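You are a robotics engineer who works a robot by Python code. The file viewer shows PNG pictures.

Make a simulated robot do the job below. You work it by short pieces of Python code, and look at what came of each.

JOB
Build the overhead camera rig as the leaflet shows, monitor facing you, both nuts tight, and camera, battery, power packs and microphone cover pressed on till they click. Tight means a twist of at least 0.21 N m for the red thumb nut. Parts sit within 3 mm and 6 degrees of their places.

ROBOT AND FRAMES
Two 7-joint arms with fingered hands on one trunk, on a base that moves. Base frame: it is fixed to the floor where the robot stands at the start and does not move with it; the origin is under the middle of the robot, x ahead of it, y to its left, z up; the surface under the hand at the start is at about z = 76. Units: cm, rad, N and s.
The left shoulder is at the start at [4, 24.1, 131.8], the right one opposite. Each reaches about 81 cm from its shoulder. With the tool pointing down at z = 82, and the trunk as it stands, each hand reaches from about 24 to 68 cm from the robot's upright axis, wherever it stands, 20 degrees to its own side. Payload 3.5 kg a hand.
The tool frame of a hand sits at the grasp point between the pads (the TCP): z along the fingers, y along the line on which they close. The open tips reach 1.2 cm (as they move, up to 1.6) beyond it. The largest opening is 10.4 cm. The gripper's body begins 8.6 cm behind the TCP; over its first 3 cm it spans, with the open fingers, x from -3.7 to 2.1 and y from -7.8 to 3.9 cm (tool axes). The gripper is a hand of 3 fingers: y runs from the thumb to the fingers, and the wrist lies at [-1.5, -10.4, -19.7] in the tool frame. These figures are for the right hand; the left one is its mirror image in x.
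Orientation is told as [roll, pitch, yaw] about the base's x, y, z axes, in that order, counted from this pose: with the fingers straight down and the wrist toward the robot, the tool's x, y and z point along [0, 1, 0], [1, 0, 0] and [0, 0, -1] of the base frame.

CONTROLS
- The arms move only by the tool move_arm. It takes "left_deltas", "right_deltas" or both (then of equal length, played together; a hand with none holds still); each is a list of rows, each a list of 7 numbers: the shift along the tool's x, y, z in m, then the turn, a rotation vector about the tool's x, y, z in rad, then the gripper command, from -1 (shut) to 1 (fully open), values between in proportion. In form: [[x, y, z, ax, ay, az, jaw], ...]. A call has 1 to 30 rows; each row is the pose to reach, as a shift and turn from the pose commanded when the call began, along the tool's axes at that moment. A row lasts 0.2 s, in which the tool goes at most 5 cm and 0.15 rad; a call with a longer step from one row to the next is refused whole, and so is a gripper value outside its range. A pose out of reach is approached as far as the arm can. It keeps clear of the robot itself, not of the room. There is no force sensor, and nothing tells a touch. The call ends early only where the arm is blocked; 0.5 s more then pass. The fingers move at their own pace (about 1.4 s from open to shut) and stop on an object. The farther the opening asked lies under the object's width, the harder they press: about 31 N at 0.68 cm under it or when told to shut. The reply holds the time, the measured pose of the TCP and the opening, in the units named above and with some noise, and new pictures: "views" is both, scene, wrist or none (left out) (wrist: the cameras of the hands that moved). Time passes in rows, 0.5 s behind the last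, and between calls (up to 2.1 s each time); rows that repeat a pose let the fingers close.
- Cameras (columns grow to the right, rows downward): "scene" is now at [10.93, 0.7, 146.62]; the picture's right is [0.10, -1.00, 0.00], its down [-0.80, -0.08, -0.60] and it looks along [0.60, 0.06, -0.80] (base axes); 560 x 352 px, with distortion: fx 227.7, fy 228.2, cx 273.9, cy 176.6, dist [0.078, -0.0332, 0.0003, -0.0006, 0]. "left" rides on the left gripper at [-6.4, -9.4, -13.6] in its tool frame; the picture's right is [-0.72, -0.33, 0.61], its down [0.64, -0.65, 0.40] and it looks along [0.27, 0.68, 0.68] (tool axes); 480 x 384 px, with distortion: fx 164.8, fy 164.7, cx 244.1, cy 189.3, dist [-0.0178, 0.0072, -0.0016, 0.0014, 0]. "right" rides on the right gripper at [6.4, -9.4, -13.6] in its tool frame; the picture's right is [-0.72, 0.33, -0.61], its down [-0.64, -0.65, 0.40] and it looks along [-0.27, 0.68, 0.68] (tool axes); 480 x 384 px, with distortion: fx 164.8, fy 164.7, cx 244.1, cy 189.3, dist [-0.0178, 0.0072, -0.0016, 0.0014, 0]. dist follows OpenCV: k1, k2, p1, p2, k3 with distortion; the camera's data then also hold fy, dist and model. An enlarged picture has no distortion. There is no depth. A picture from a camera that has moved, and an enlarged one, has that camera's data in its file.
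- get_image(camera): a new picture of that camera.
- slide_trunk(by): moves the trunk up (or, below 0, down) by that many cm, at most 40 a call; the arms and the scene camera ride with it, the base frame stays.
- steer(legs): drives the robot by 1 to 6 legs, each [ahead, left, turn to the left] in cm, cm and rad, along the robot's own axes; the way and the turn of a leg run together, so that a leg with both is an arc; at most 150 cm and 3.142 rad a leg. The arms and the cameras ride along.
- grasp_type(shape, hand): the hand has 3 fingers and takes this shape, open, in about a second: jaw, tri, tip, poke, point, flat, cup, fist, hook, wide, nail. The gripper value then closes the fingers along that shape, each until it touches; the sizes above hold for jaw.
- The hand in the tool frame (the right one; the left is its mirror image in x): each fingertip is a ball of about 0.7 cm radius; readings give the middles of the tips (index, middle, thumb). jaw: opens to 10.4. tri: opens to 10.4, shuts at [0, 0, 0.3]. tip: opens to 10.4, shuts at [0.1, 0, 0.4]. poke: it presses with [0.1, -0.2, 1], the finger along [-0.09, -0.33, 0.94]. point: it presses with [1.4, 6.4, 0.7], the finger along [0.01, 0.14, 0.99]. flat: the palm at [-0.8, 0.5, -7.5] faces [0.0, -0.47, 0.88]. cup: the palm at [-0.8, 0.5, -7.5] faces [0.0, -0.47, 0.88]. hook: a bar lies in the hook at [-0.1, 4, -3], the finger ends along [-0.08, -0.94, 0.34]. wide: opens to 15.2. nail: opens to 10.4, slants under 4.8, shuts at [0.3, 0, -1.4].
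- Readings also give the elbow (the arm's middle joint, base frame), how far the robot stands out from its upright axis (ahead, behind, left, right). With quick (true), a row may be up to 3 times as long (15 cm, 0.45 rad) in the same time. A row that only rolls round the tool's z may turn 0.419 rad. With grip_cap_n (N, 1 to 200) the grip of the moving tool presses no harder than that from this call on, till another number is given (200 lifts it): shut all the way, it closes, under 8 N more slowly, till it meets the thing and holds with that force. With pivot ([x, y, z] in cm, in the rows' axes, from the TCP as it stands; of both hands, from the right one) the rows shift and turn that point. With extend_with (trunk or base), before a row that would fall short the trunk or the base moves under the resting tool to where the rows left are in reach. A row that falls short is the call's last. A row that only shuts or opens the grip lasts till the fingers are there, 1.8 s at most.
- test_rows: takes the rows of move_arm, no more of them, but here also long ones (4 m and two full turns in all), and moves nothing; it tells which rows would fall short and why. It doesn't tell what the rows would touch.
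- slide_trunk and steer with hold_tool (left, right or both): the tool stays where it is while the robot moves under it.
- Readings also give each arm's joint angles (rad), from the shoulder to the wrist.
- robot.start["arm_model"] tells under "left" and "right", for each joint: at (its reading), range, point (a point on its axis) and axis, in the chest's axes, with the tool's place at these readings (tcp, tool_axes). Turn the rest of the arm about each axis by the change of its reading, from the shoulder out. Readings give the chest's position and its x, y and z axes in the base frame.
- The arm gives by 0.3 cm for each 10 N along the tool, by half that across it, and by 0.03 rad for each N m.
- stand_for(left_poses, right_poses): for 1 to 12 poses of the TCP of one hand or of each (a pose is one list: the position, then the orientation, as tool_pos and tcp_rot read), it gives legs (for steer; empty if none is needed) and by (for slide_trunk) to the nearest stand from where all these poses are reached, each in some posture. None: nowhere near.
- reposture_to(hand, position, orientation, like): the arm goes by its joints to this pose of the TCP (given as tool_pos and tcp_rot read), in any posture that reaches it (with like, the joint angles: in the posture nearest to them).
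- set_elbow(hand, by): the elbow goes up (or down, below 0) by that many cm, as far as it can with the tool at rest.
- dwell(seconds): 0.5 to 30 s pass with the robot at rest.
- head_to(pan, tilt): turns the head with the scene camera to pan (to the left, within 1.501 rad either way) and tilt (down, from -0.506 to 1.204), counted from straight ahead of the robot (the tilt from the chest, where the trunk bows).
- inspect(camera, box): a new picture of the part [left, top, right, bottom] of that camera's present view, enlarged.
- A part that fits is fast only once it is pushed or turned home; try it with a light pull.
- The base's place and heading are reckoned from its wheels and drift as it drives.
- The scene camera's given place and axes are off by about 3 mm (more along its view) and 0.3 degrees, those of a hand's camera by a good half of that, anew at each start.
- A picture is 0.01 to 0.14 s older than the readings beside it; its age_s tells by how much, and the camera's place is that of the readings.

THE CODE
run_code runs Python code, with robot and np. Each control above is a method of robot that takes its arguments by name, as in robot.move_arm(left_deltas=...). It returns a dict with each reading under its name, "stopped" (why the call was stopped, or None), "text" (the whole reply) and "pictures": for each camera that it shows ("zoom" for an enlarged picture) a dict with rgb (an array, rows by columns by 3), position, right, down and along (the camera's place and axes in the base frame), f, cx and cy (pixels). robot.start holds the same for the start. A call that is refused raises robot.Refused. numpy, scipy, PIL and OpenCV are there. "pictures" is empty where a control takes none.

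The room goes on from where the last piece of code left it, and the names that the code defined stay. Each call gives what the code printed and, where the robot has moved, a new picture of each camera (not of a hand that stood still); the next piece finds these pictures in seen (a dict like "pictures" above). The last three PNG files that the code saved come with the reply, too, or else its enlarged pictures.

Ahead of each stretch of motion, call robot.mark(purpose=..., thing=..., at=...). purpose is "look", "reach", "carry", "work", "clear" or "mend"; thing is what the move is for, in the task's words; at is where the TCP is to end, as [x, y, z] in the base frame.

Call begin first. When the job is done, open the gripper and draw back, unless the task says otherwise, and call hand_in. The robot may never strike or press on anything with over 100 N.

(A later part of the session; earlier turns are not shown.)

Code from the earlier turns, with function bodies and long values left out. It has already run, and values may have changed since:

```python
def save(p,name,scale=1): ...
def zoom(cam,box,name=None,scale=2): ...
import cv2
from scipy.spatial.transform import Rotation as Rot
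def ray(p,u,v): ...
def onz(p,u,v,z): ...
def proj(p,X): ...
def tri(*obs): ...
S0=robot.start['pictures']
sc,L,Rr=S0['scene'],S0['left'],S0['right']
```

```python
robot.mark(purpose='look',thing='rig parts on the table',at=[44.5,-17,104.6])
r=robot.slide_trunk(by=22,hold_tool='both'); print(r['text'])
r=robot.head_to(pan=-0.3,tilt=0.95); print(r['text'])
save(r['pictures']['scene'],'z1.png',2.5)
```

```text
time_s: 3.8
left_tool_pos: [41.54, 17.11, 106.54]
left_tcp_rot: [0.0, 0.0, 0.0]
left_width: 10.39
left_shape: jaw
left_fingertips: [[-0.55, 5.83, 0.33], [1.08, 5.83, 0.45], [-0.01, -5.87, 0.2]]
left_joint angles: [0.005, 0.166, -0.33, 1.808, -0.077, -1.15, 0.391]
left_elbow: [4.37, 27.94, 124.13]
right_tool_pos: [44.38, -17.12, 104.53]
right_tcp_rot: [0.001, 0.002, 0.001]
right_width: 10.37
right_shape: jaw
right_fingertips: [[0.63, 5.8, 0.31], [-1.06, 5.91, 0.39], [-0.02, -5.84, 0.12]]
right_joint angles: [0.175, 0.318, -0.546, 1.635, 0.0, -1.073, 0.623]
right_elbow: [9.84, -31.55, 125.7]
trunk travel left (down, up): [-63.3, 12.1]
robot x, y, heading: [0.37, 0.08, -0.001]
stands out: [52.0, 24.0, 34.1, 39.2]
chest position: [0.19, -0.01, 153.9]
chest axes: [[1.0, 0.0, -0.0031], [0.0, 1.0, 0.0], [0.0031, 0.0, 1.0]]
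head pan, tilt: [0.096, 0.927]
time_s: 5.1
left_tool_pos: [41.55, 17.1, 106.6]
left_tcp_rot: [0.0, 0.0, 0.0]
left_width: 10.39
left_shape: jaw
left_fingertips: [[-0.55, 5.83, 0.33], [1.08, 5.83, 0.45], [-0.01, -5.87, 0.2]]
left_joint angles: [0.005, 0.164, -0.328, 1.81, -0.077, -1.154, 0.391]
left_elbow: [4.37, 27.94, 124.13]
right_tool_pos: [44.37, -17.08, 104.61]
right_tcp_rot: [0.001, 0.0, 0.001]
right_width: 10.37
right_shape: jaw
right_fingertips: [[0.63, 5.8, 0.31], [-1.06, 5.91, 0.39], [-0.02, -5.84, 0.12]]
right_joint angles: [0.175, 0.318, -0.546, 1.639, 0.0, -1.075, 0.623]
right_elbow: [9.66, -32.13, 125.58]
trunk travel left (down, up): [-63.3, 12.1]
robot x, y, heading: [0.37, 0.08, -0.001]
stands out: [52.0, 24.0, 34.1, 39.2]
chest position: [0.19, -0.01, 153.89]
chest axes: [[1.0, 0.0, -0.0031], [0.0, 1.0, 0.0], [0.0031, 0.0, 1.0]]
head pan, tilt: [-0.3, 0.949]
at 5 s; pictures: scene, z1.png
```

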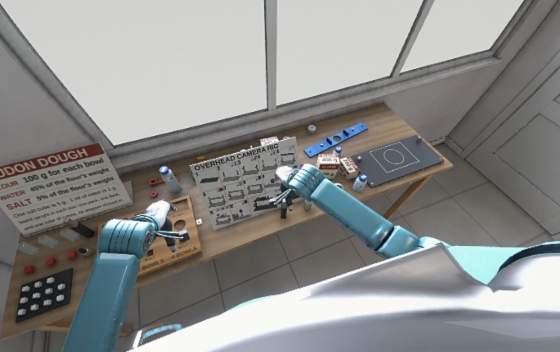

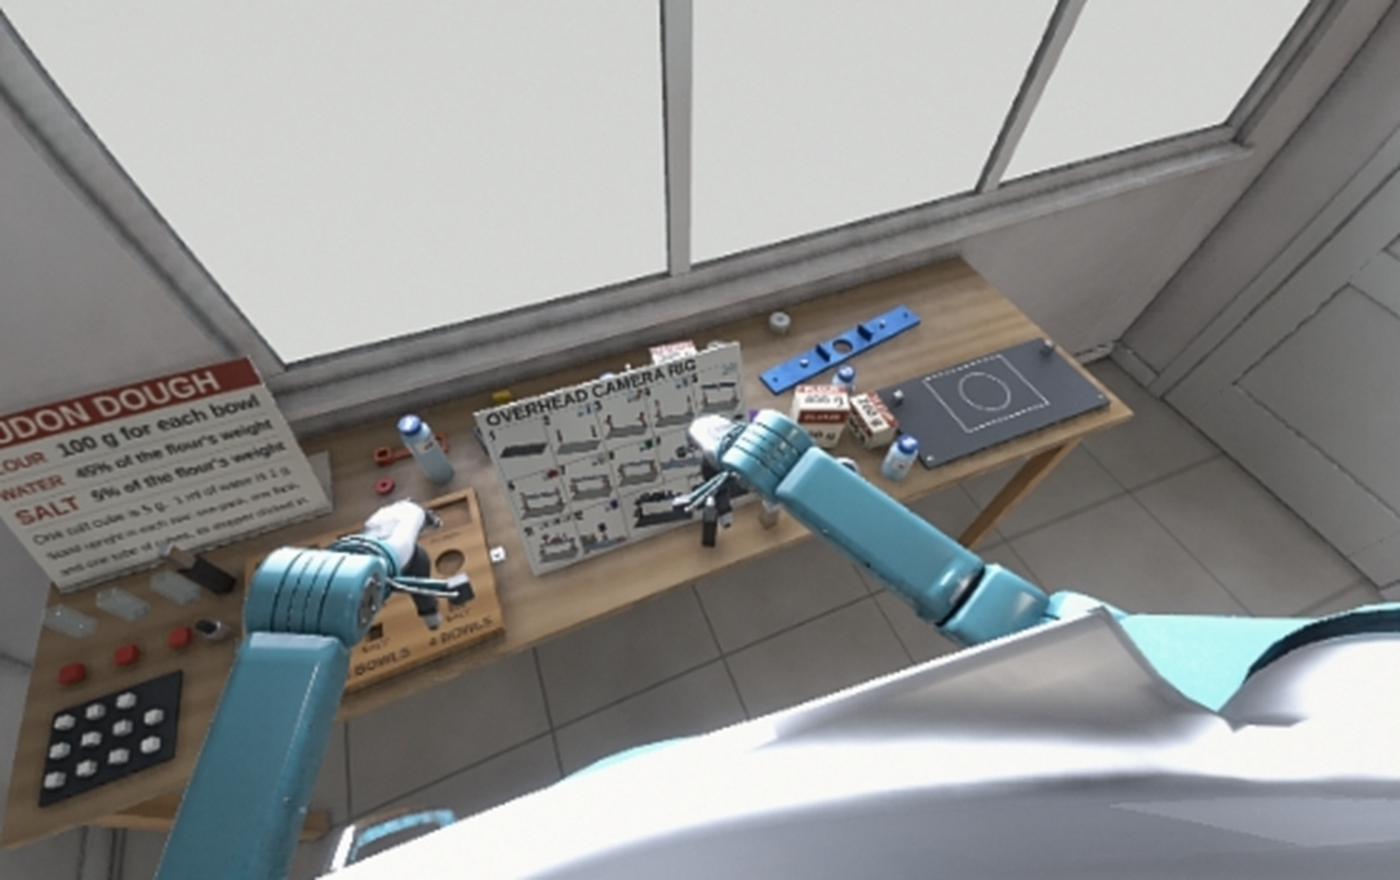

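```python
S1=seen['scene']
Z={}
Z['a']=zoom('scene',[20,195,130,275],'z1.png')
Z['b']=zoom('scene',[135,135,245,215],'z2.png')
Z['c']=zoom('scene',[235,110,345,190],'z3.png')
```

```text
at 5 s; pictures: z1.png, z2.png, z3.png
```

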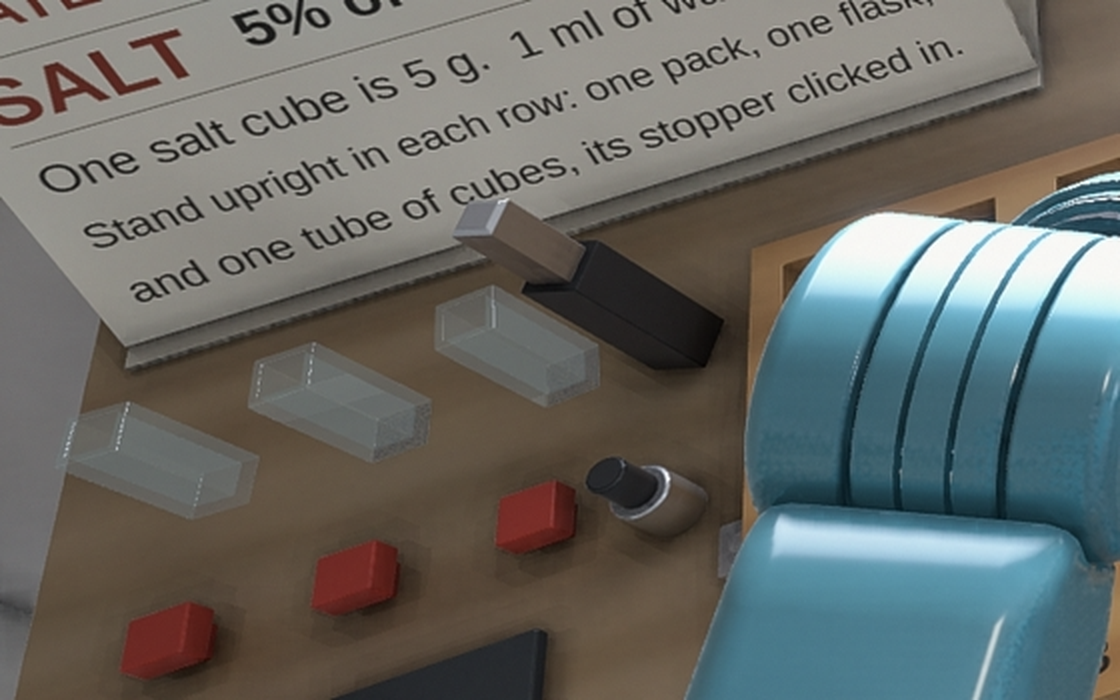

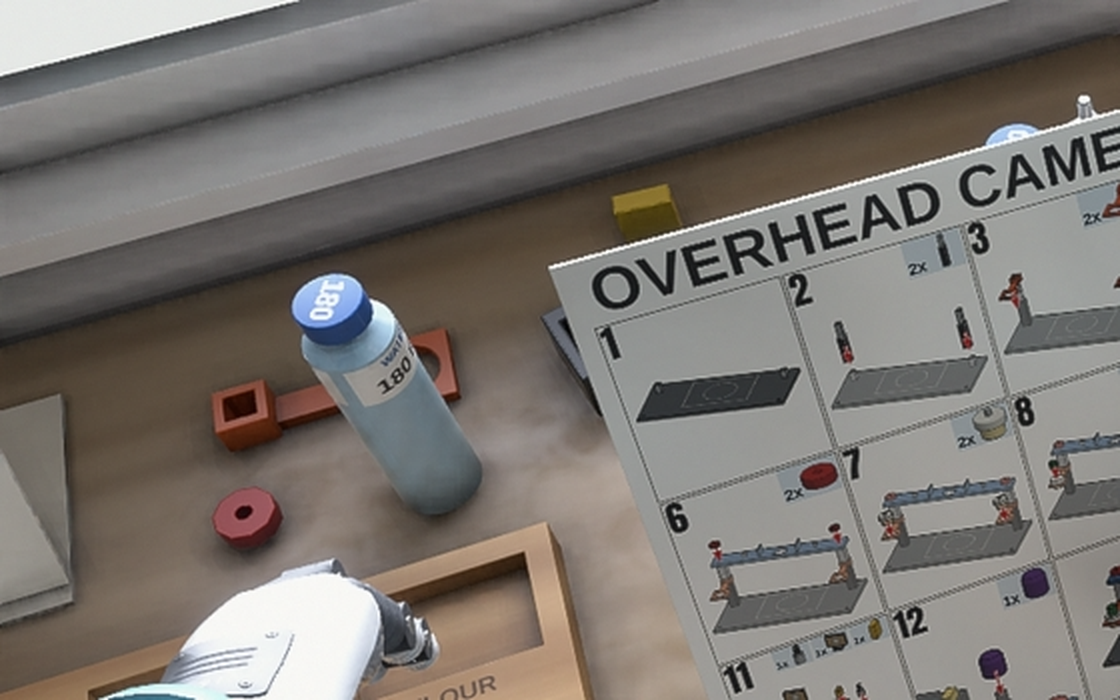

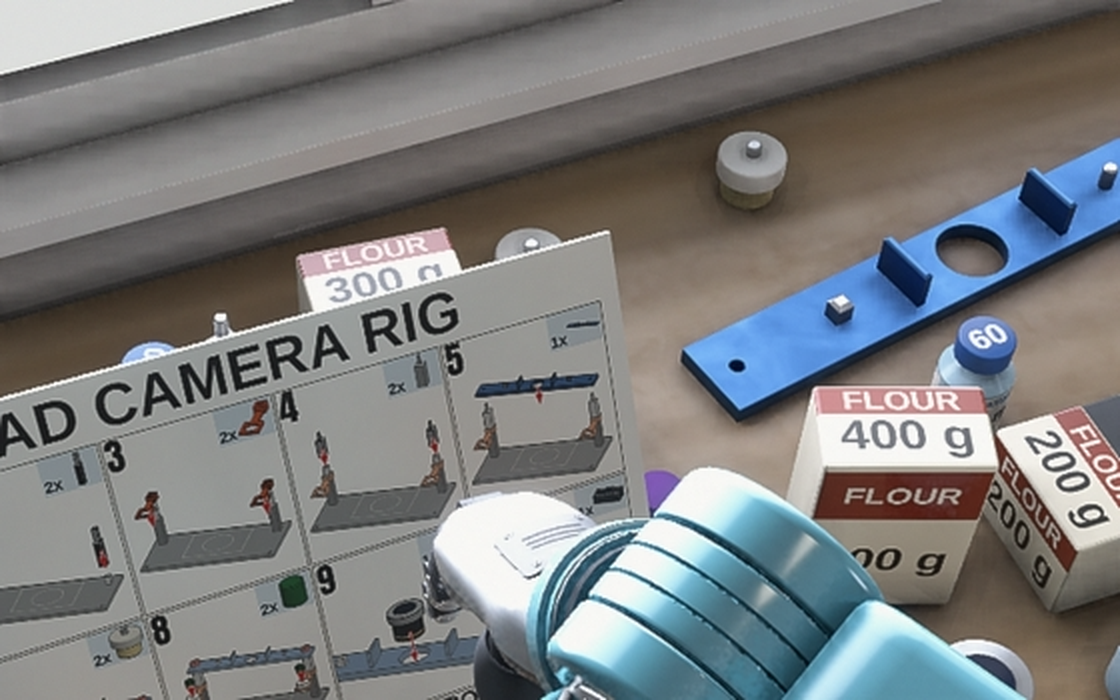

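```python
Z['d']=zoom('scene',[335,120,455,200],'z1.png')
Z['e']=zoom('scene',[295,112,385,168],'z2.png')
Z['f']=zoom('scene',[265,138,305,170],'z3.png')
```

```text
at 5 s; pictures: z1.png, z2.png, z3.png
```

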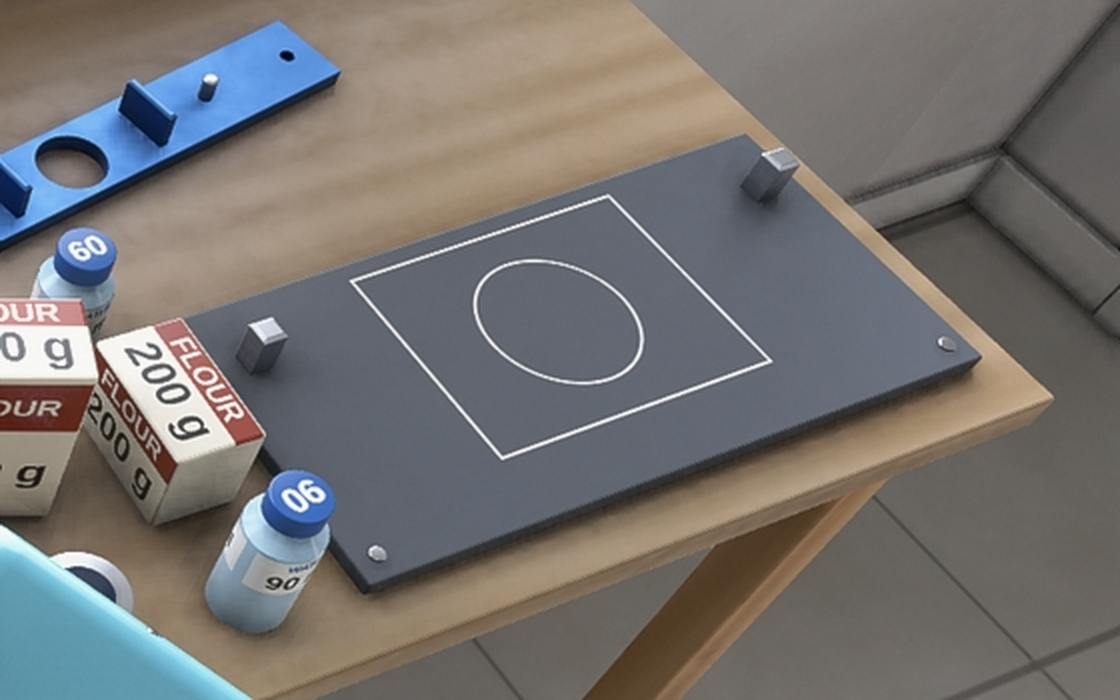

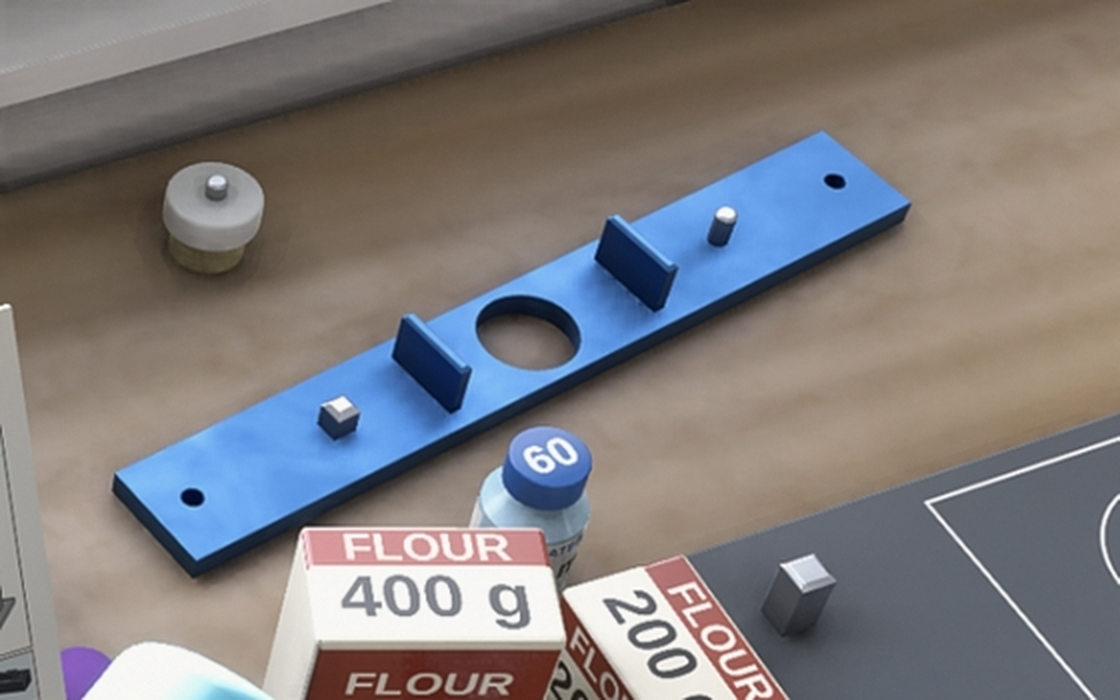

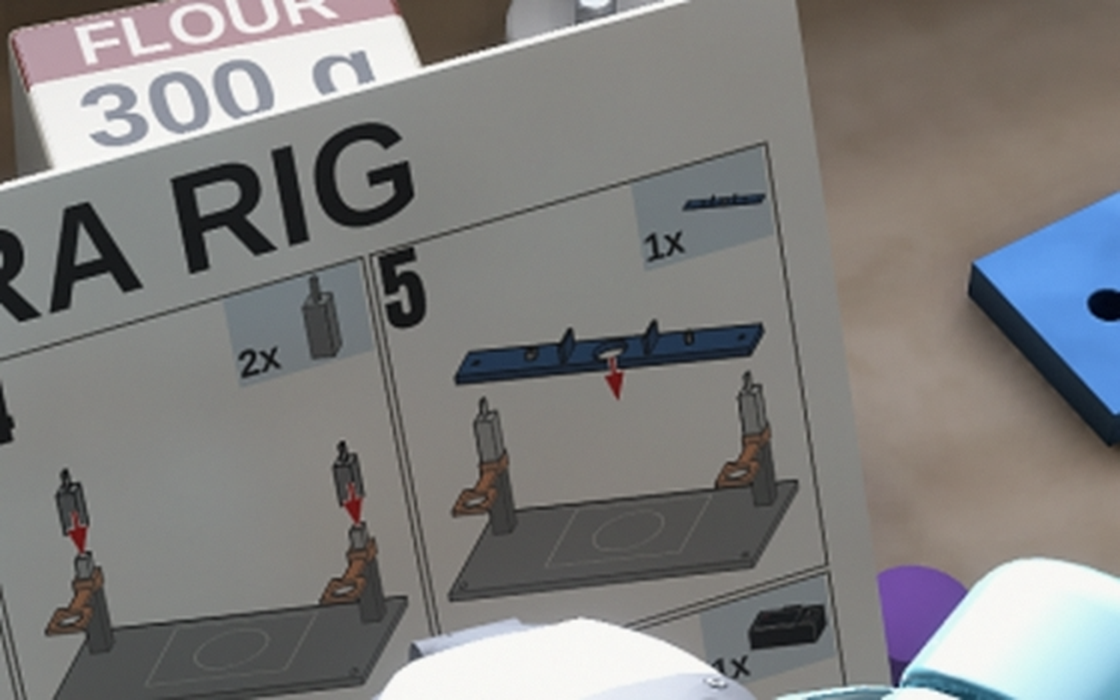

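```python
def zp(k,u,v,z): return onz(Z[k],u/2,v/2,z)
for n,a in dict(postL=('a',680,340,76),mic=('a',672,505,76),tube=('a',570,375,76),stopper=('a',540,520,77),nut1=('b',244,512,77.2),arm1sq=('b',240,405,78.5),arm1end=('b',452,362,77),bottle180=('b',440,480,76),batt=('b',640,205,80),cam=('b',545,316,80),
  lamp1=('c',752,150,80.5),lamp2=('c',531,243,80.5),upper2=('c',221,317,86),bottleB=('c',150,355,86),flour300=('c',380,255,88),beamL=('e',192,497,77.2),beamR=('e',834,182,77.2),beamC=('e',528,332,77.2),cover=('c',660,490,79),
  pegL=('d',265,328,80),pegR=('d',780,157,80),plFL=('d',366,585,77),plFR=('d',981,355,77),plBR=('d',745,134,77),b90=('d',245,605,76),b60=('d',85,247,85),tabFR=('d',1052,397,76)).items():
    print(n,zp(*a))
print(tri((sc,532,191.5),(Z['d'],558/2,322/2)))
print(tri((sc,411.6,123),(Z['c'],752/2,148/2)))
print('leaflet TL',tri((sc,255.5,114),(Z['b'],549/2,266/2)))
print('leaflet TR',tri((sc,398.5,116),(Z['c'],610/2,231/2)))
print('bottle180',tri((sc,227,117),(Z['b'],331/2,300/2)))
print(seen['scene']['position'])
```

```text
postL [66.043 59.049 76.   ]
mic [57.689 58.322 76.   ]
tube [65.695 63.715 76.   ]
stopper [58.155 63.157 77.   ]
nut1 [77.538 34.269 77.2  ]
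arm1sq [83.718 33.91  78.5  ]
arm1end [84.518 23.108 77.   ]
bottle180 [77.422 24.523 76.   ]
batt [90.234 11.214 80.   ]
cam [83.706 17.167 80.   ]
lamp1 [ 94.302 -50.975  80.5  ]
lamp2 [ 90.624 -34.819  80.5  ]
upper2 [ 85.116 -14.364  86.   ]
bottleB [83.511 -9.951 86.   ]
flour300 [ 85.196 -23.677  88.   ]
beamL [ 80.204 -44.554  77.2  ]
beamR [ 89.473 -80.453  77.2  ]
beamC [ 84.857 -62.549  77.2  ]
cover [ 71.354 -35.977  79.   ]
pegL [ 67.113 -65.351  80.   ]
pegR [  70.009 -102.488   80.   ]
plFL [ 51.273 -63.596  77.   ]
plFR [  54.818 -106.711   77.   ]
plBR [  74.517 -105.069   77.   ]
b90 [ 52.544 -57.29   76.   ]
b60 [ 72.036 -55.128  85.   ]
tabFR [  51.458 -109.602   76.   ]
(array([ 63.489, -82.675,  78.842]), [0.25, 0.25])
(array([ 95.558, -51.42 ,  79.561]), [0.21, 0.21])
leaflet TL (array([ 67.407,  11.835, 102.172]), [0.09, 0.09])
leaflet TR (array([ 69.393, -30.359, 102.719]), [0.08, 0.08])
bottle180 (array([77.229, 24.284, 92.252]), [0.08, 0.08])
[  8.09  -2.15 168.54]
at 5 s; pictures: none, as the robot has not moved
```

```python
import time
print('left wall',onz(sc,85,248,0),onz(sc,70,278,0))
print('right wall',onz(S1,447,142,0),onz(S1,555,235,0))
print('leg',onz(S1,384,220,0))
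AM=robot.start['arm_model']
def fk(hand,q,chest=None):
    m=AM[hand]; R=np.eye(3); t=np.zeros(3); pts=[]; axs=[]
    for i in range(7):
        p=np.array(m['point'][i]); a=np.array(m['axis'][i]); a=a/np.linalg.norm(a)
        pts.append(R@p+t); axs.append(R@a)
        Ri=Rot.from_rotvec(a*(q[i]-m['at'][i])).as_matrix()
        t=R@(p-Ri@p)+t; R=R@Ri
    tcp=R@np.array(m['tcp'])+t; Rt=R@np.array(m['tool_axes']).T
    pts=np.array(pts); axs=np.array(axs)
    if chest is not None:
        cp,cR=chest; tcp=cR@tcp+cp; Rt=cR@Rt; pts=pts@cR.T+cp; axs=axs@cR.T
    return tcp,Rt,pts,axs
def chest_of(r): return np.array(r['chest position']),np.array(r['chest axes']).T
R0=np.array([[0,1,0],[1,0,0],[0,0,-1.]]).T
def RM(rpy): return Rot.from_euler('xyz',rpy).as_matrix()@R0
def RPY(R): return Rot.from_matrix(R@R0.T).as_euler('xyz')
for h in('left','right'):
    t,Rt,pts,axs=fk(h,r[h+'_joint angles'],chest_of(r)); print(t,RPY(Rt),r[h+'_tool_pos']); print(pts)
print(robot.stand_for(left_poses=[[66,59,87,0,0,0.08]]))
print(robot.stand_for(left_poses=[[85,-14,82,0,0,0.08]]))
print(robot.stand_for(right_poses=[[95,-51,80,0,0,0.08]]))
print([m for m in dir(robot) if not m.startswith('_')])
```

```text
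left wall [ 53.275 124.554   0.   ] [ 35.72  122.684   0.   ]
right wall [ 112.809 -213.005    0.   ] [  10.697 -221.761    0.   ]
leg [  57.448 -108.329    0.   ]
[ 41.646  17.13  106.598] [0.    0.001 0.001] [41.55, 17.1, 106.6]
[[  2.19   17.34  153.884]
 [  2.19   24.04  153.884]
 [  2.212  25.517 144.957]
 [  4.968  28.053 123.982]
 [ 13.809  25.196 122.843]
 [ 31.214  18.621 126.334]
 [ 34.523  18.627 121.932]]
[ 44.533 -17.081 104.615] [-0.001 -0.001  0.   ] [44.37, -17.08, 104.61]
[[  2.19  -17.36  153.884]
 [  2.19  -24.06  153.884]
 [  3.658 -26.889 145.418]
 [  9.592 -32.072 125.621]
 [ 17.858 -28.3   123.376]
 [ 34.068 -18.577 124.328]
 [ 37.387 -18.58  119.943]]
{'stopped': None, 'text': 'legs: [[7.5, 7.5, 0.0]]\nby: -50.0', 'legs': [[7.5, 7.5, 0.0]], 'by': -50.0, 'pictures': {}}
{'stopped': None, 'text': 'legs: [[22.5, -15.0, 0.0]]\nby: -50.0', 'legs': [[22.5, -15.0, 0.0]], 'by': -50.0, 'pictures': {}}
{'stopped': None, 'text': 'legs: [[22.5, -22.5, 0.0], [0.0, 0.0, 0.262]]\nby: -50.0', 'legs': [[22.5, -22.5, 0.0], [0.0, 0.0, 0.262]], 'by': -50.0, 'pictures': {}}
['Refused', 'start']
at 5 s; pictures: scene
```

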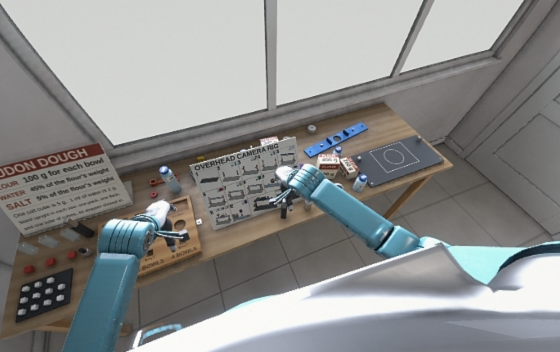

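```python
zoom('right',[0,264,150,384],'z1.png')
zoom('left',[330,264,480,384],'z2.png')
zoom('scene',[100,270,260,352],'z3.png')
print(tri((Rr,66,345),(L,440,298)))
for z in (10,20,30):
    print(z,onz(Rr,66,345,z),onz(Rr,20,300,z),onz(Rr,52,315,z),onz(Rr,60,383,z),onz(sc,270,321,z))
```

```text
(array([17.804, -9.364, -5.059]), [8.71, 8.71])
10 [ 16.532 -16.427  10.   ] [22.593  6.538 10.   ] [22.051 -5.145 10.   ] [  8.518 -23.318  10.   ] [23.245  3.812 10.   ]
20 [ 18.248 -15.879  20.   ] [23.748  4.963 20.   ] [23.256 -5.64  20.   ] [ 10.974 -22.133  20.   ] [22.344  3.584 20.   ]
30 [ 19.963 -15.331  30.   ] [24.904  3.388 30.   ] [24.462 -6.135 30.   ] [ 13.431 -20.948  30.   ] [21.442  3.356 30.   ]
at 5 s; pictures: z1.png, z2.png, z3.png
```

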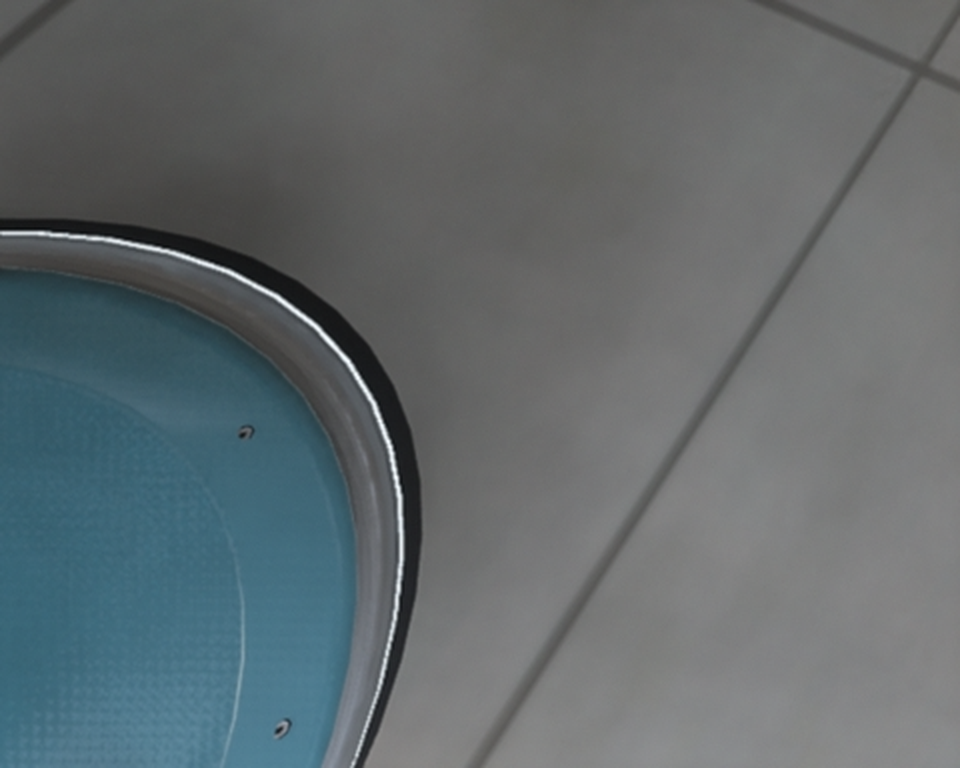

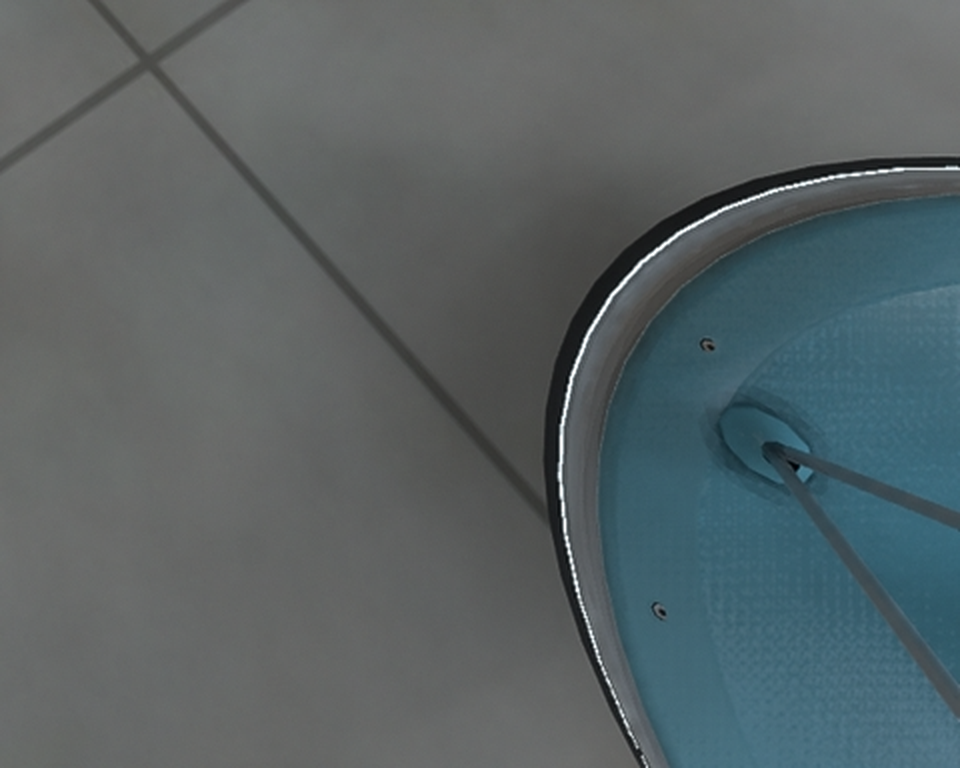

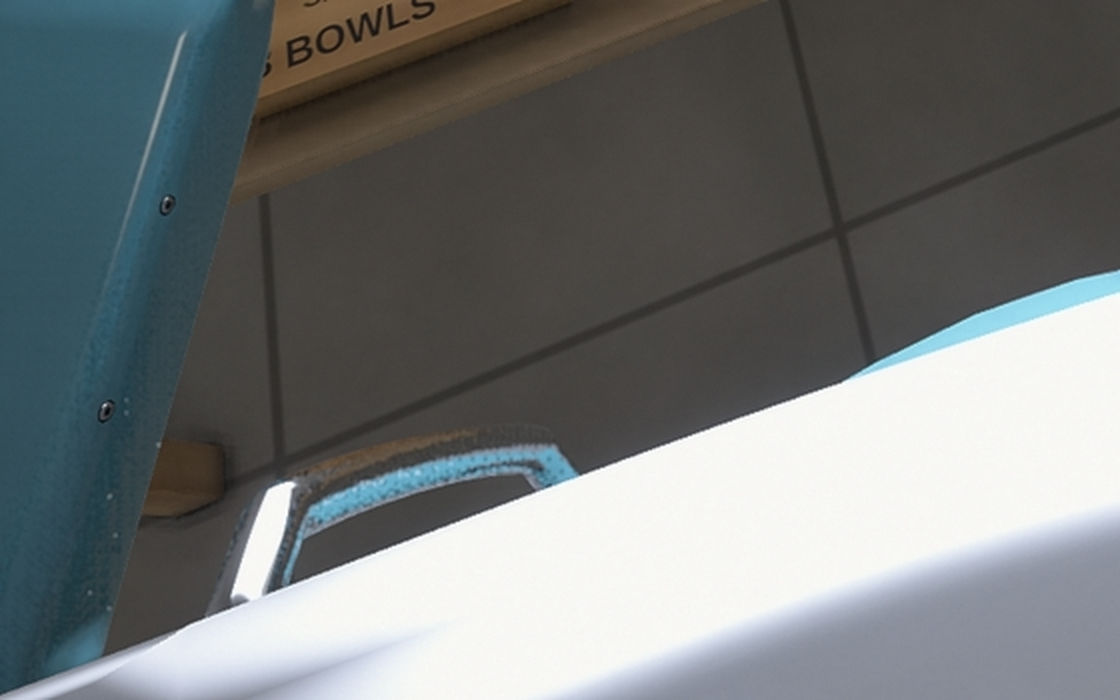

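```python
from PIL import ImageDraw
def cur(cam): return robot.get_image(camera=cam)['pictures'][cam]
def zat(cam,X,w=None,name=None,base=None,scale=2):
    """zoom centred on world point X; w = width in px of the plain picture"""
    b=base if base is not None else cur(cam)
    H,W=b['rgb'].shape[:2]
    u,v=proj(b,X)
    if w is None: w=W/6
    h=w*H/W
    l=min(max(u-w/2,0),W-w); t=min(max(v-h/2,0),H-h)
    p=zoom(cam,[int(round(l)),int(round(t)),int(round(l+w)),int(round(t+h))])
    p['cam']=cam
    if name: save(p,name,scale)
    return p
pa=[zat('scene',[49,-19,83],name='z1.png'),zat('left',[49,-19,83],name='z2.png'),zat('right',[49,-19,83],name='z3.png')]
for p in pa: print(p['f'],p['cx'],p['cy'],p['rgb'].shape)
```

```text
1376.3 222.4 -25.6 (350, 560, 3)
975.4 -919.8 696.3 (384, 480, 3)
972.8 538.9 -99.1 (384, 480, 3)
at 5 s; pictures: z1.png, z2.png, z3.png
```

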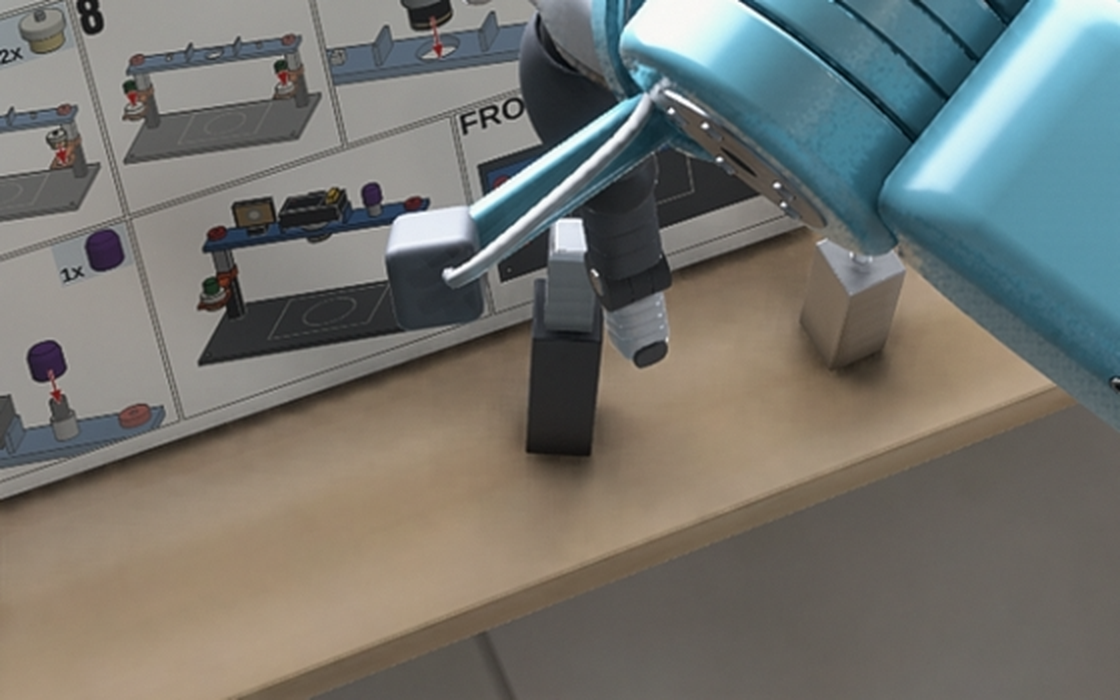

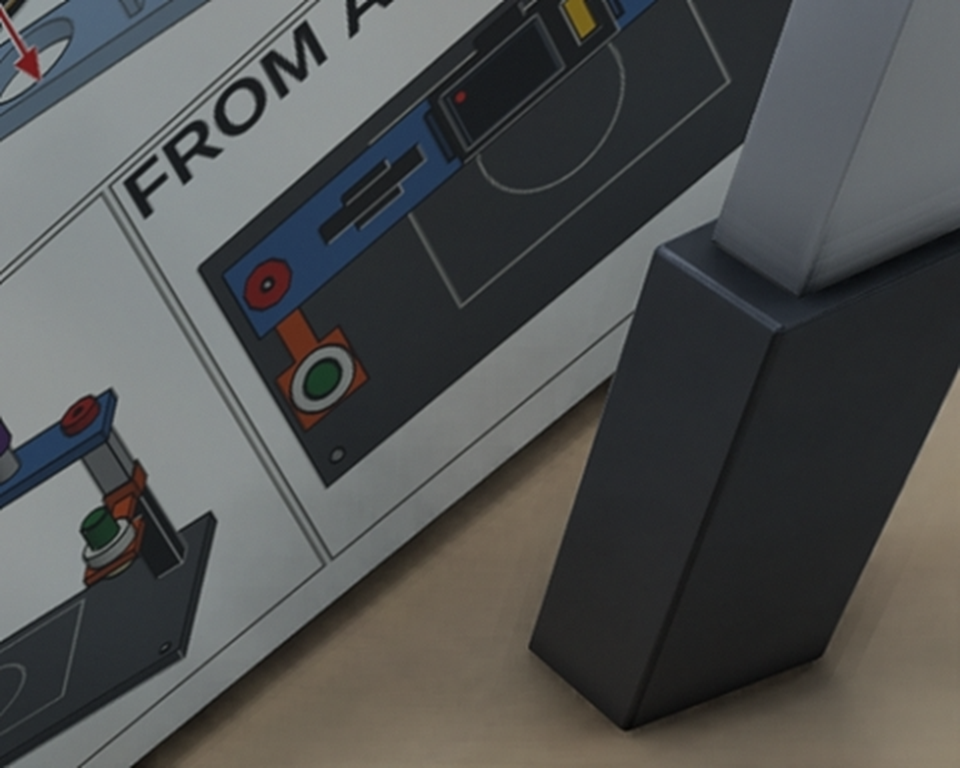

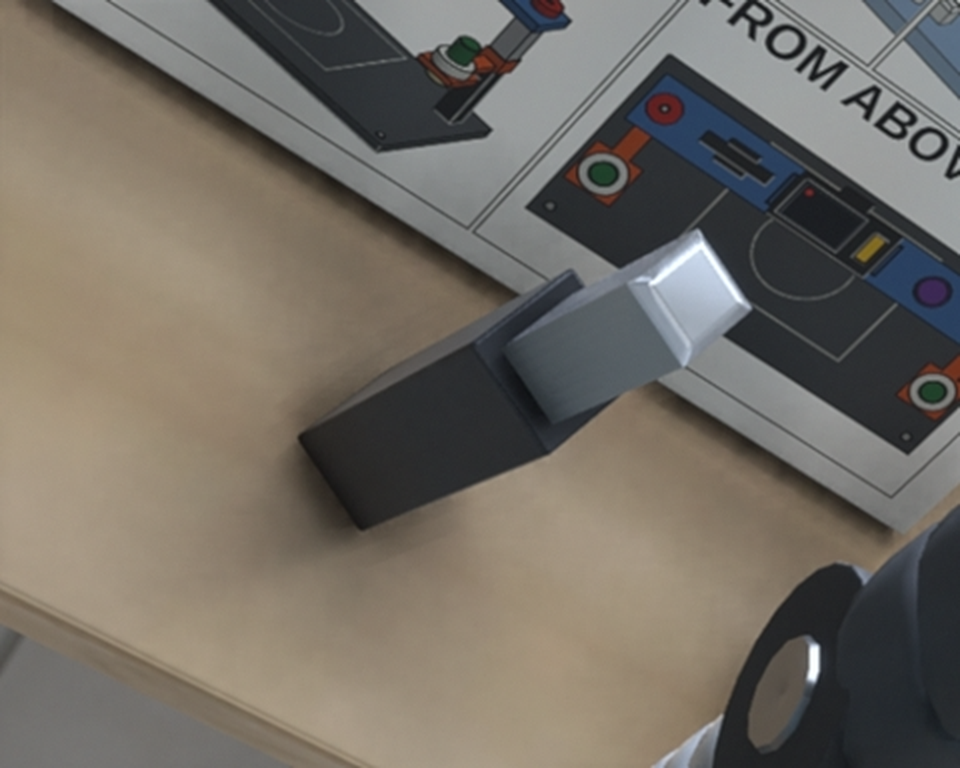

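```python
from scipy.optimize import least_squares
def Rz(a): c,s=np.cos(a),np.sin(a); return np.array([[c,-s,0],[s,c,0],[0,0,1]])
def T2(*obs): return tri(*[(p,u/2,v/2) for p,u,v in obs])
def O2(p,u,v,z): return onz(p,u/2,v/2,z)
def fit(obs,par,free,verbose=True):
    """obs: (picture, local point expr(par)->xyz, u2, v2); par has x,y,z,yaw (+rx,ry)"""
    def world(P,e):
        loc=np.array(eval(e,{'np':np},P) if isinstance(e,str) else e,float)
        return np.array([P['x'],P['y'],P['z']])+Rot.from_rotvec([P.get('rx',0),P.get('ry',0),0]).as_matrix()@Rz(P['yaw'])@loc
    def res(v):
        P=dict(par); P.update(zip(free,v)); out=[]
        for p,e,u,w in obs:
            X=world(P,e); dist=(X-p['position'])@p['along']
            out+=list((proj(p,X)-np.array([u,w])/2)*dist/p['f'])
        return np.array(out)
    s=least_squares(res,[par[k] for k in free]); P=dict(par); P.update(zip(free,s.x))
    if verbose: print({k:round(float(v),3) for k,v in P.items()},'\n res cm',np.round(s.fun.reshape(-1,2),2).tolist())
    return P
s_,l_,r_=pa
obs=[(s_,'-a,a,0',526,452),(l_,'-a,a,0',626,730),(r_,'-a,a,0',298,439),(s_,'-a,-a,0',591,456),(l_,'-a,-a,0',823,656),(r_,'-a,-a,0',362,530),(l_,'a,a,0',528,648),
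(s_,'-a,a,h',531,335),(l_,'-a,a,h',779,331),(r_,'-a,a,h',473,344),(s_,'-a,-a,h',601,339),(r_,'-a,-a,h',548,453),(s_,'a,a,h',535,279),(l_,'a,a,h',661,246),(r_,'a,a,h',572,268),
(s_,'-b,b,h',545,327),(l_,'-b,b,h',802,294),(r_,'-b,b,h',505,346),(s_,'-b,-b,h',588,331),(r_,'-b,-b,h',553,424),(l_,'b,b,h',713,240),
(r_,'-b,b,H',634,280),(r_,'-b,-b,H',686,367),(r_,'b,-b,H',752,307),(r_,'b,b,H',697,229),(s_,'-b,b,H',549,255),(s_,'-b,-b,H',587,257)]
P=fit(obs,dict(x=49,y=-19,z=76,yaw=-0.3,a=1.3,b=0.8,h=9,H=14),['x','y','z','yaw','a','b','h','H'])
P=fit([o for o in obs if o[0] is not s_],P,['x','y','z','yaw','a','b','h','H'])
```

```text
{'x': 49.114, 'y': -19.278, 'z': 76.722, 'yaw': -0.358, 'a': 1.135, 'b': 0.736, 'h': 8.854, 'H': 13.767} 
 res cm [[0.11, 0.02], [-0.01, -0.03], [-0.11, -0.09], [0.02, -0.01], [-0.05, -0.04], [-0.12, -0.05], [0.02, -0.06], [0.15, 0.12], [0.0, -0.09], [-0.07, -0.09], [0.07, 0.1], [-0.07, -0.07], [0.1, 0.0], [-0.07, -0.07], [-0.06, -0.07], [0.09, 0.05], [-0.05, -0.04], [-0.08, -0.03], [0.11, -0.0], [-0.08, -0.16], [0.05, -0.04], [-0.04, -0.06], [-0.02, -0.2], [-0.04, -0.11], [0.01, -0.08], [0.11, 0.07], [0.36, 0.08]]
{'x': 49.199, 'y': -19.463, 'z': 76.423, 'yaw': -0.354, 'a': 1.144, 'b': 0.765, 'h': 8.893, 'H': 13.737} 
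 res cm [[0.01, 0.0], [-0.03, -0.0], [-0.03, -0.01], [-0.03, 0.03], [0.03, -0.02], [0.02, -0.05], [0.01, 0.01], [0.01, 0.01], [-0.06, -0.03], [0.01, 0.02], [-0.05, 0.03], [-0.03, 0.06], [-0.0, -0.04], [0.01, 0.0], [-0.05, 0.05], [0.0, -0.05], [0.01, -0.0], [0.04, 0.0]]
at 5 s; pictures: none, as the robot has not moved
```

```python
from scipy.spatial.transform import Slerp
from scipy.interpolate import PchipInterpolator
ST={'r':r}
JAW={'left':1.0,'right':1.0}
def jw(w): return float(np.clip(w/5.2-1,-1,1))
def upd(r):
    if 'left_tool_pos' in r: ST['r']=r
    if r.get('stopped'): print('STOPPED:',r['stopped'])
    return r
def pose(h):
    r=ST['r']; return np.array(r[h+'_tool_pos'],float),RM(r[h+'_tcp_rot'])
def show(h=None):
    r=ST['r']
    for k in ([h] if h else ['left','right']):
        print(k,r[k+'_tool_pos'],r[k+'_tcp_rot'],'w',r[k+'_width'],'q',r[k+'_joint angles'],'el',r[k+'_elbow'])
    print('t',r['time_s'],'base',r['robot x, y, heading'],'chest',r['chest position'],'out',r['stands out'])
def asR(o):
    o=np.array(o,float)
    return o if o.shape==(3,3) else (RM([0,0,float(o)]) if o.ndim==0 else RM(o))
def plan(h,wps,v=3.5,w=0.12,n=None,start=None):
    """wps: list of (pos, ori or None, jaw or None). returns list of (p,R,jaw)"""
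    p0,Ra=start if start is not None else pose(h)
    P=[p0];Rs=[Ra];J=[JAW[h]]
    for wp in wps:
        wp=list(wp)+[None]*(3-len(wp))
        P.append(np.array(wp[0],float) if wp[0] is not None else P[-1]); Rs.append(asR(wp[1]) if wp[1] is not None else Rs[-1]); J.append(wp[2] if wp[2] is not None else J[-1])
    s=[0]
    for i in range(1,len(P)):
        s.append(s[-1]+max(np.linalg.norm(P[i]-P[i-1])/v,np.linalg.norm(Rot.from_matrix(Rs[i-1].T@Rs[i]).as_rotvec())/w,0.3))
    s=np.array(s); fp=PchipInterpolator(s,np.array(P)) if len(P)>2 else (lambda t:P[0]+(P[1]-P[0])*t/s[1])
    sl=Slerp(s,Rot.from_matrix(np.array(Rs)))
    N=n or int(np.ceil(s[-1]*1.1))+1
    while True:
        t=np.arange(1,N+1)/N; a=min(0.35,2.0/N)
        e=np.where(t<a,t*t/(2*a*(1-a)),np.where(t>1-a,1-(1-t)**2/(2*a*(1-a)),(t-a/2)/(1-a)))*s[-1]
        e=np.clip(e,0,s[-1])
        out=[(np.array(fp(x)),sl(x).as_matrix(),float(np.interp(x,s,J))) for x in e]
        q=[(p0,Ra,0)]+out
        ok=all(np.linalg.norm(q[i+1][0]-q[i][0])<4.9 and np.linalg.norm(Rot.from_matrix(q[i][1].T@q[i+1][1]).as_rotvec())<0.147 for i in range(N))
        if ok: return out
        N+=1
def rows_of(path,p0,Ra):
    return [[*map(float,Ra.T@(p-p0)/100),*map(float,Rot.from_matrix(Ra.T@R).as_rotvec()),float(np.clip(j,-1,1))] for p,R,j in path]
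def go(left=None,right=None,v=3.5,w=0.12,test=False,**kw):
    W={h:x for h,x in(('left',left),('right',right)) if x}
    paths={h:plan(h,x,v,w) for h,x in W.items()}
    for _ in range(3):
        N=max(len(x) for x in paths.values())
        paths={h:plan(h,W[h],v,w,n=N) for h in W}
    st={h:pose(h) for h in W}
    if test:
        k=max(1,int(np.ceil(N/29))); idx=sorted(set(list(range(k-1,N,k))+[N-1]))
        t=robot.test_rows(**{h+'_deltas':rows_of([paths[h][i] for i in idx],*st[h]) for h in W}); print(N,'rows:',t['text']); return t
    nch=int(np.ceil(N/30)); m=int(np.ceil(N/nch))
    for i in range(0,N,m):
        a={h+'_deltas':rows_of(paths[h][i:i+m],*st[h]) for h in W}
        r=upd(robot.move_arm(**a,**kw))
        for h in W: st[h]=paths[h][min(i+m,N)-1][:2]; JAW[h]=paths[h][min(i+m,N)-1][2]
        if r.get('stopped'): print(r['text']); break
    for h in W: print(h,'at',r[h+'_tool_pos'],r[h+'_tcp_rot'],'w',r[h+'_width'],'err',np.round(np.array(r[h+'_tool_pos'])-paths[h][-1][0],2))
    return r
def grip(h,j,**kw):
    r=upd(robot.move_arm(**{h+'_deltas':[[0,0,0,0,0,0,float(j)]]},**kw)); JAW[h]=j
    print(h,'grip',r[h+'_width'],r[h+'_tool_pos'],r[h+'_tcp_rot'],r[h+'_fingertips']); return r
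def tcp_for(h,c,R,off=(0,0,0)):
    """TCP such that point c sits at tool offset off (given for the right hand, x mirrored for left)"""
    o=np.array(off,float)*([1,1,1] if h=='right' else [-1,1,1]); return np.array(c,float)-asR(R)@o
robot.mark(purpose='reach',thing='first lower post',at=[49.2,-19.3,84.3])
r=upd(robot.slide_trunk(by=-16,hold_tool='both')); show()
gA=tcp_for('right',[49.2,-19.44,84.3],-0.355,(-0.15,0,0))
go(right=[(gA+[0,0,9],-0.355,jw(6))])
pa=[zat('right',[49.2,-19.4,85],w=130,name='z1.png'),zat('left',[49,-19,85],w=110,name='z2.png')]
```

```text
left [41.57, 17.09, 106.71] [0.0, 0.0, 0.0] w 10.39 q [0.213, 0.143, -0.293, 2.232, -0.007, -1.747, 0.325] el [11.18, 27.46, 108.84]
right [44.25, -16.9, 104.76] [0.001, 0.0, 0.001] w 10.37 q [0.337, 0.354, -0.468, 2.093, 0.143, -1.625, 0.571] el [14.23, -33.4, 111.22]
t 8.1 base [0.37, 0.08, -0.001] chest [1.17, 0.0, 137.86] out [52.0, 24.0, 33.4, 40.2]
right at [49.43, -19.49, 93.07] [-0.001, 0.001, -0.357] w 5.11 err [ 0.18 -0.19 -0.23]
at 10 s; pictures: scene, right, z1.png, z2.png
```

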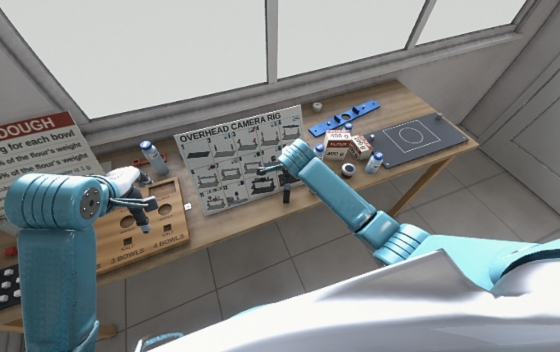

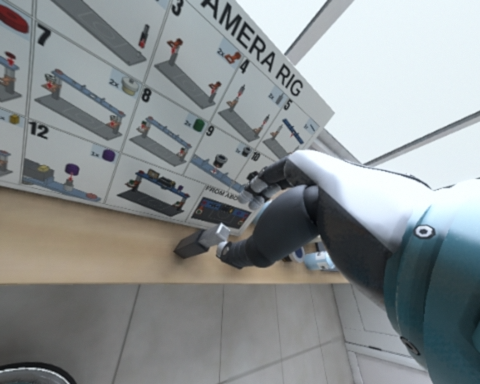

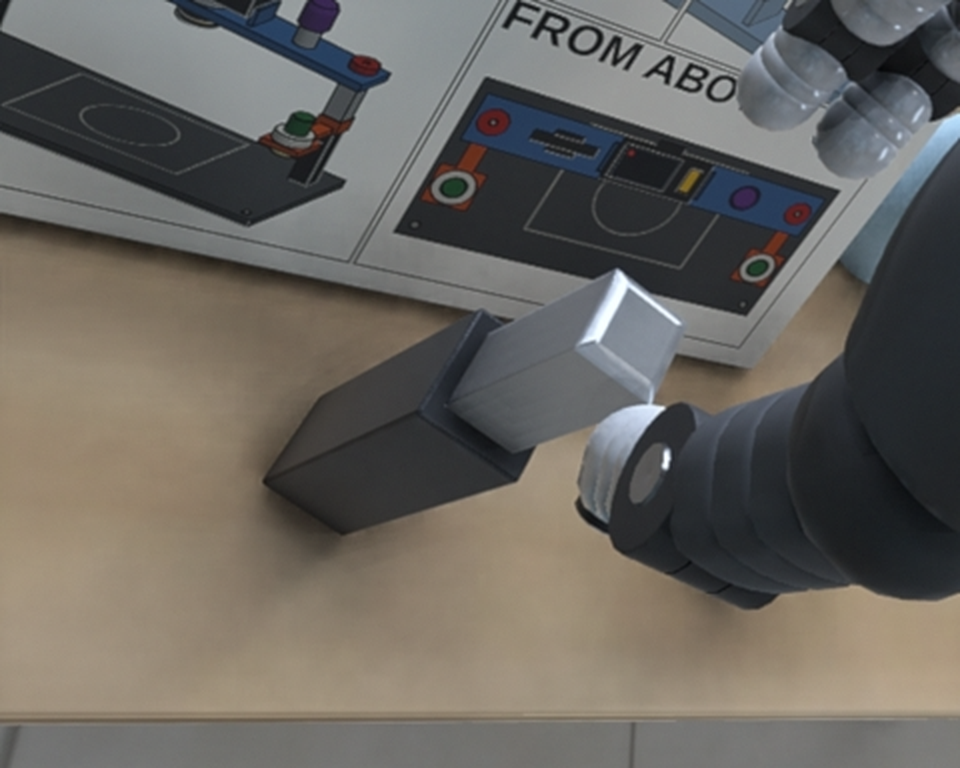

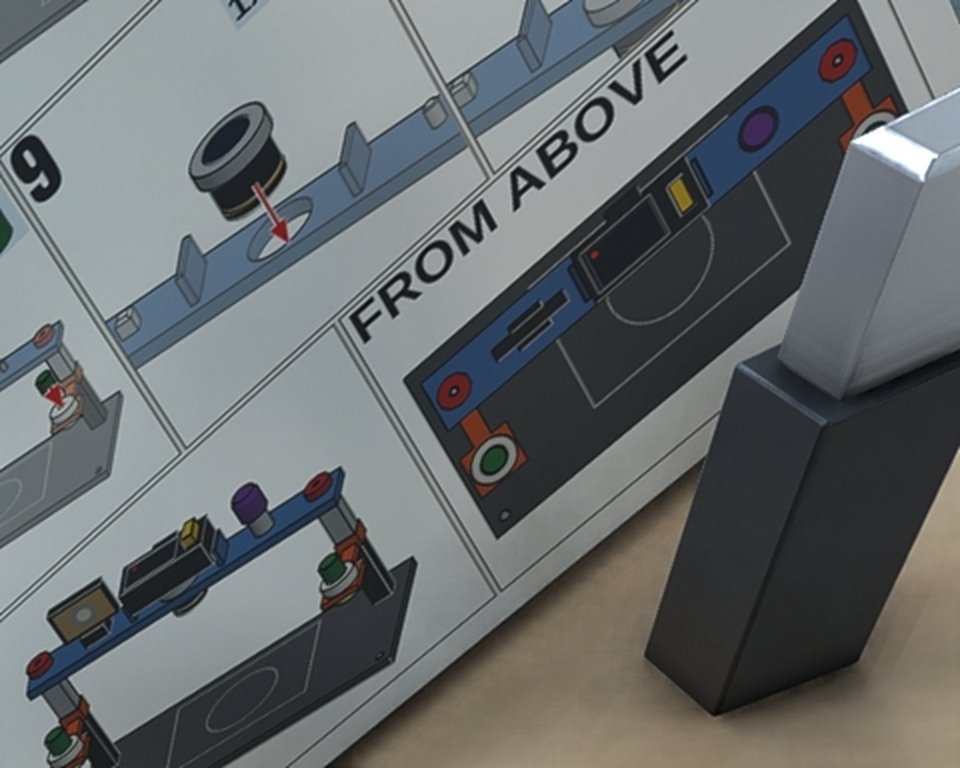

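```python
r2,l2=pa
g=robot.get_image(camera='right'); print(g['text'])
obs2=[o for o in obs if o[0] is not s_]+[(r2,'-a,a,0',263,482),(r2,'-a,-a,0',343,535),(r2,'a,a,0',324,394),(r2,'-a,a,h',417,412),(r2,'-a,-a,h',517,483),(r2,'a,a,h',481,309),(r2,'-b,b,h',448,406),(r2,'-b,-b,h',514,454),
(r2,'-b,b,H',576,345),(r2,'b,b,H',616,268),(r2,'b,-b,H',685,325),(l2,'-a,a,0',717,715),(l2,'a,a,0',644,655),(l2,'-a,-a,0',859,660),(l2,'-a,a,h',826,424),(l2,'a,a,h',737,365),(l2,'-b,b,h',843,399),(l2,'b,b,h',778,358)]
P=fit(obs2,P,['x','y','z','yaw','a','b','h','H'])
```

```text
taken
{'x': 49.138, 'y': -19.476, 'z': 76.437, 'yaw': -0.36, 'a': 1.155, 'b': 0.775, 'h': 8.867, 'H': 13.689} 
 res cm [[0.08, 0.02], [-0.06, 0.04], [0.09, 0.0], [-0.06, 0.11], [0.1, -0.03], [0.09, -0.02], [-0.03, 0.06], [-0.02, 0.09], [0.0, -0.02], [-0.0, 0.07], [0.02, 0.05], [-0.07, 0.11], [-0.04, 0.04], [0.08, 0.01], [-0.09, 0.11], [-0.04, 0.03], [-0.02, 0.07], [0.01, 0.06], [-0.08, -0.17], [-0.03, -0.17], [-0.12, -0.14], [-0.03, -0.19], [-0.03, -0.22], [-0.02, -0.22], [-0.09, -0.2], [-0.08, -0.23], [-0.03, -0.15], [0.0, -0.18], [0.02, -0.23], [0.03, 0.03], [0.09, -0.01], [0.07, 0.04], [0.09, 0.01], [0.06, -0.05], [0.01, 0.04], [0.07, 0.03]]
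at 10 s; pictures: none, as the robot has not moved
```

```python
print(r2['position'],r2['right'],r2['down'],r2['along'],r2['age_s'])
for i in range(4):
    p=cur('right'); print(p['position'],np.round(p['right'],4).tolist(),p['age_s'])
for h in('left','right'):
    s=robot.start; p=s['pictures'][h]; R=RM(s[h+'_tcp_rot']); print(R.T@(p['position']-s[h+'_tool_pos']), (R.T@np.array([p['right'],p['down'],p['along']]).T).T.tolist())
r3=zat('right',[49.2,-19.4,85],w=130,name='z1.png'); print(r3['cx'],r3['cy'],r2['cx'],r2['cy'])
```

```text
[ 42.77 -10.12 106.7 ] [ 0.053 -0.788  0.613] [-0.837 -0.371 -0.403] [ 0.545 -0.492 -0.679] 0.02
[ 42.77 -10.12 106.7 ] [0.0534, -0.7879, 0.6134] 0.02
[ 42.77 -10.12 106.7 ] [0.0534, -0.7879, 0.6134] 0.02
[ 42.77 -10.12 106.7 ] [0.0534, -0.7879, 0.6134] 0.02
[ 42.77 -10.12 106.7 ] [0.0534, -0.7879, 0.6134] 0.02
[ -6.49  -9.5  -13.77] [[-0.7187, -0.3261, 0.6141], [0.6414, -0.6521, 0.4043], [0.2686, 0.6844, 0.6778]]
[  6.493  -9.444 -13.554] [[-0.7187116808850732, 0.325480837019847, -0.6145190188205838], [-0.6410524590672138, -0.652340974043144, 0.40415914972733297], [-0.2693622314306562, 0.6844316576946954, 0.6775309765789232]]
392.1 12.1 392.1 12.1
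at 10 s; pictures: z1.png
```

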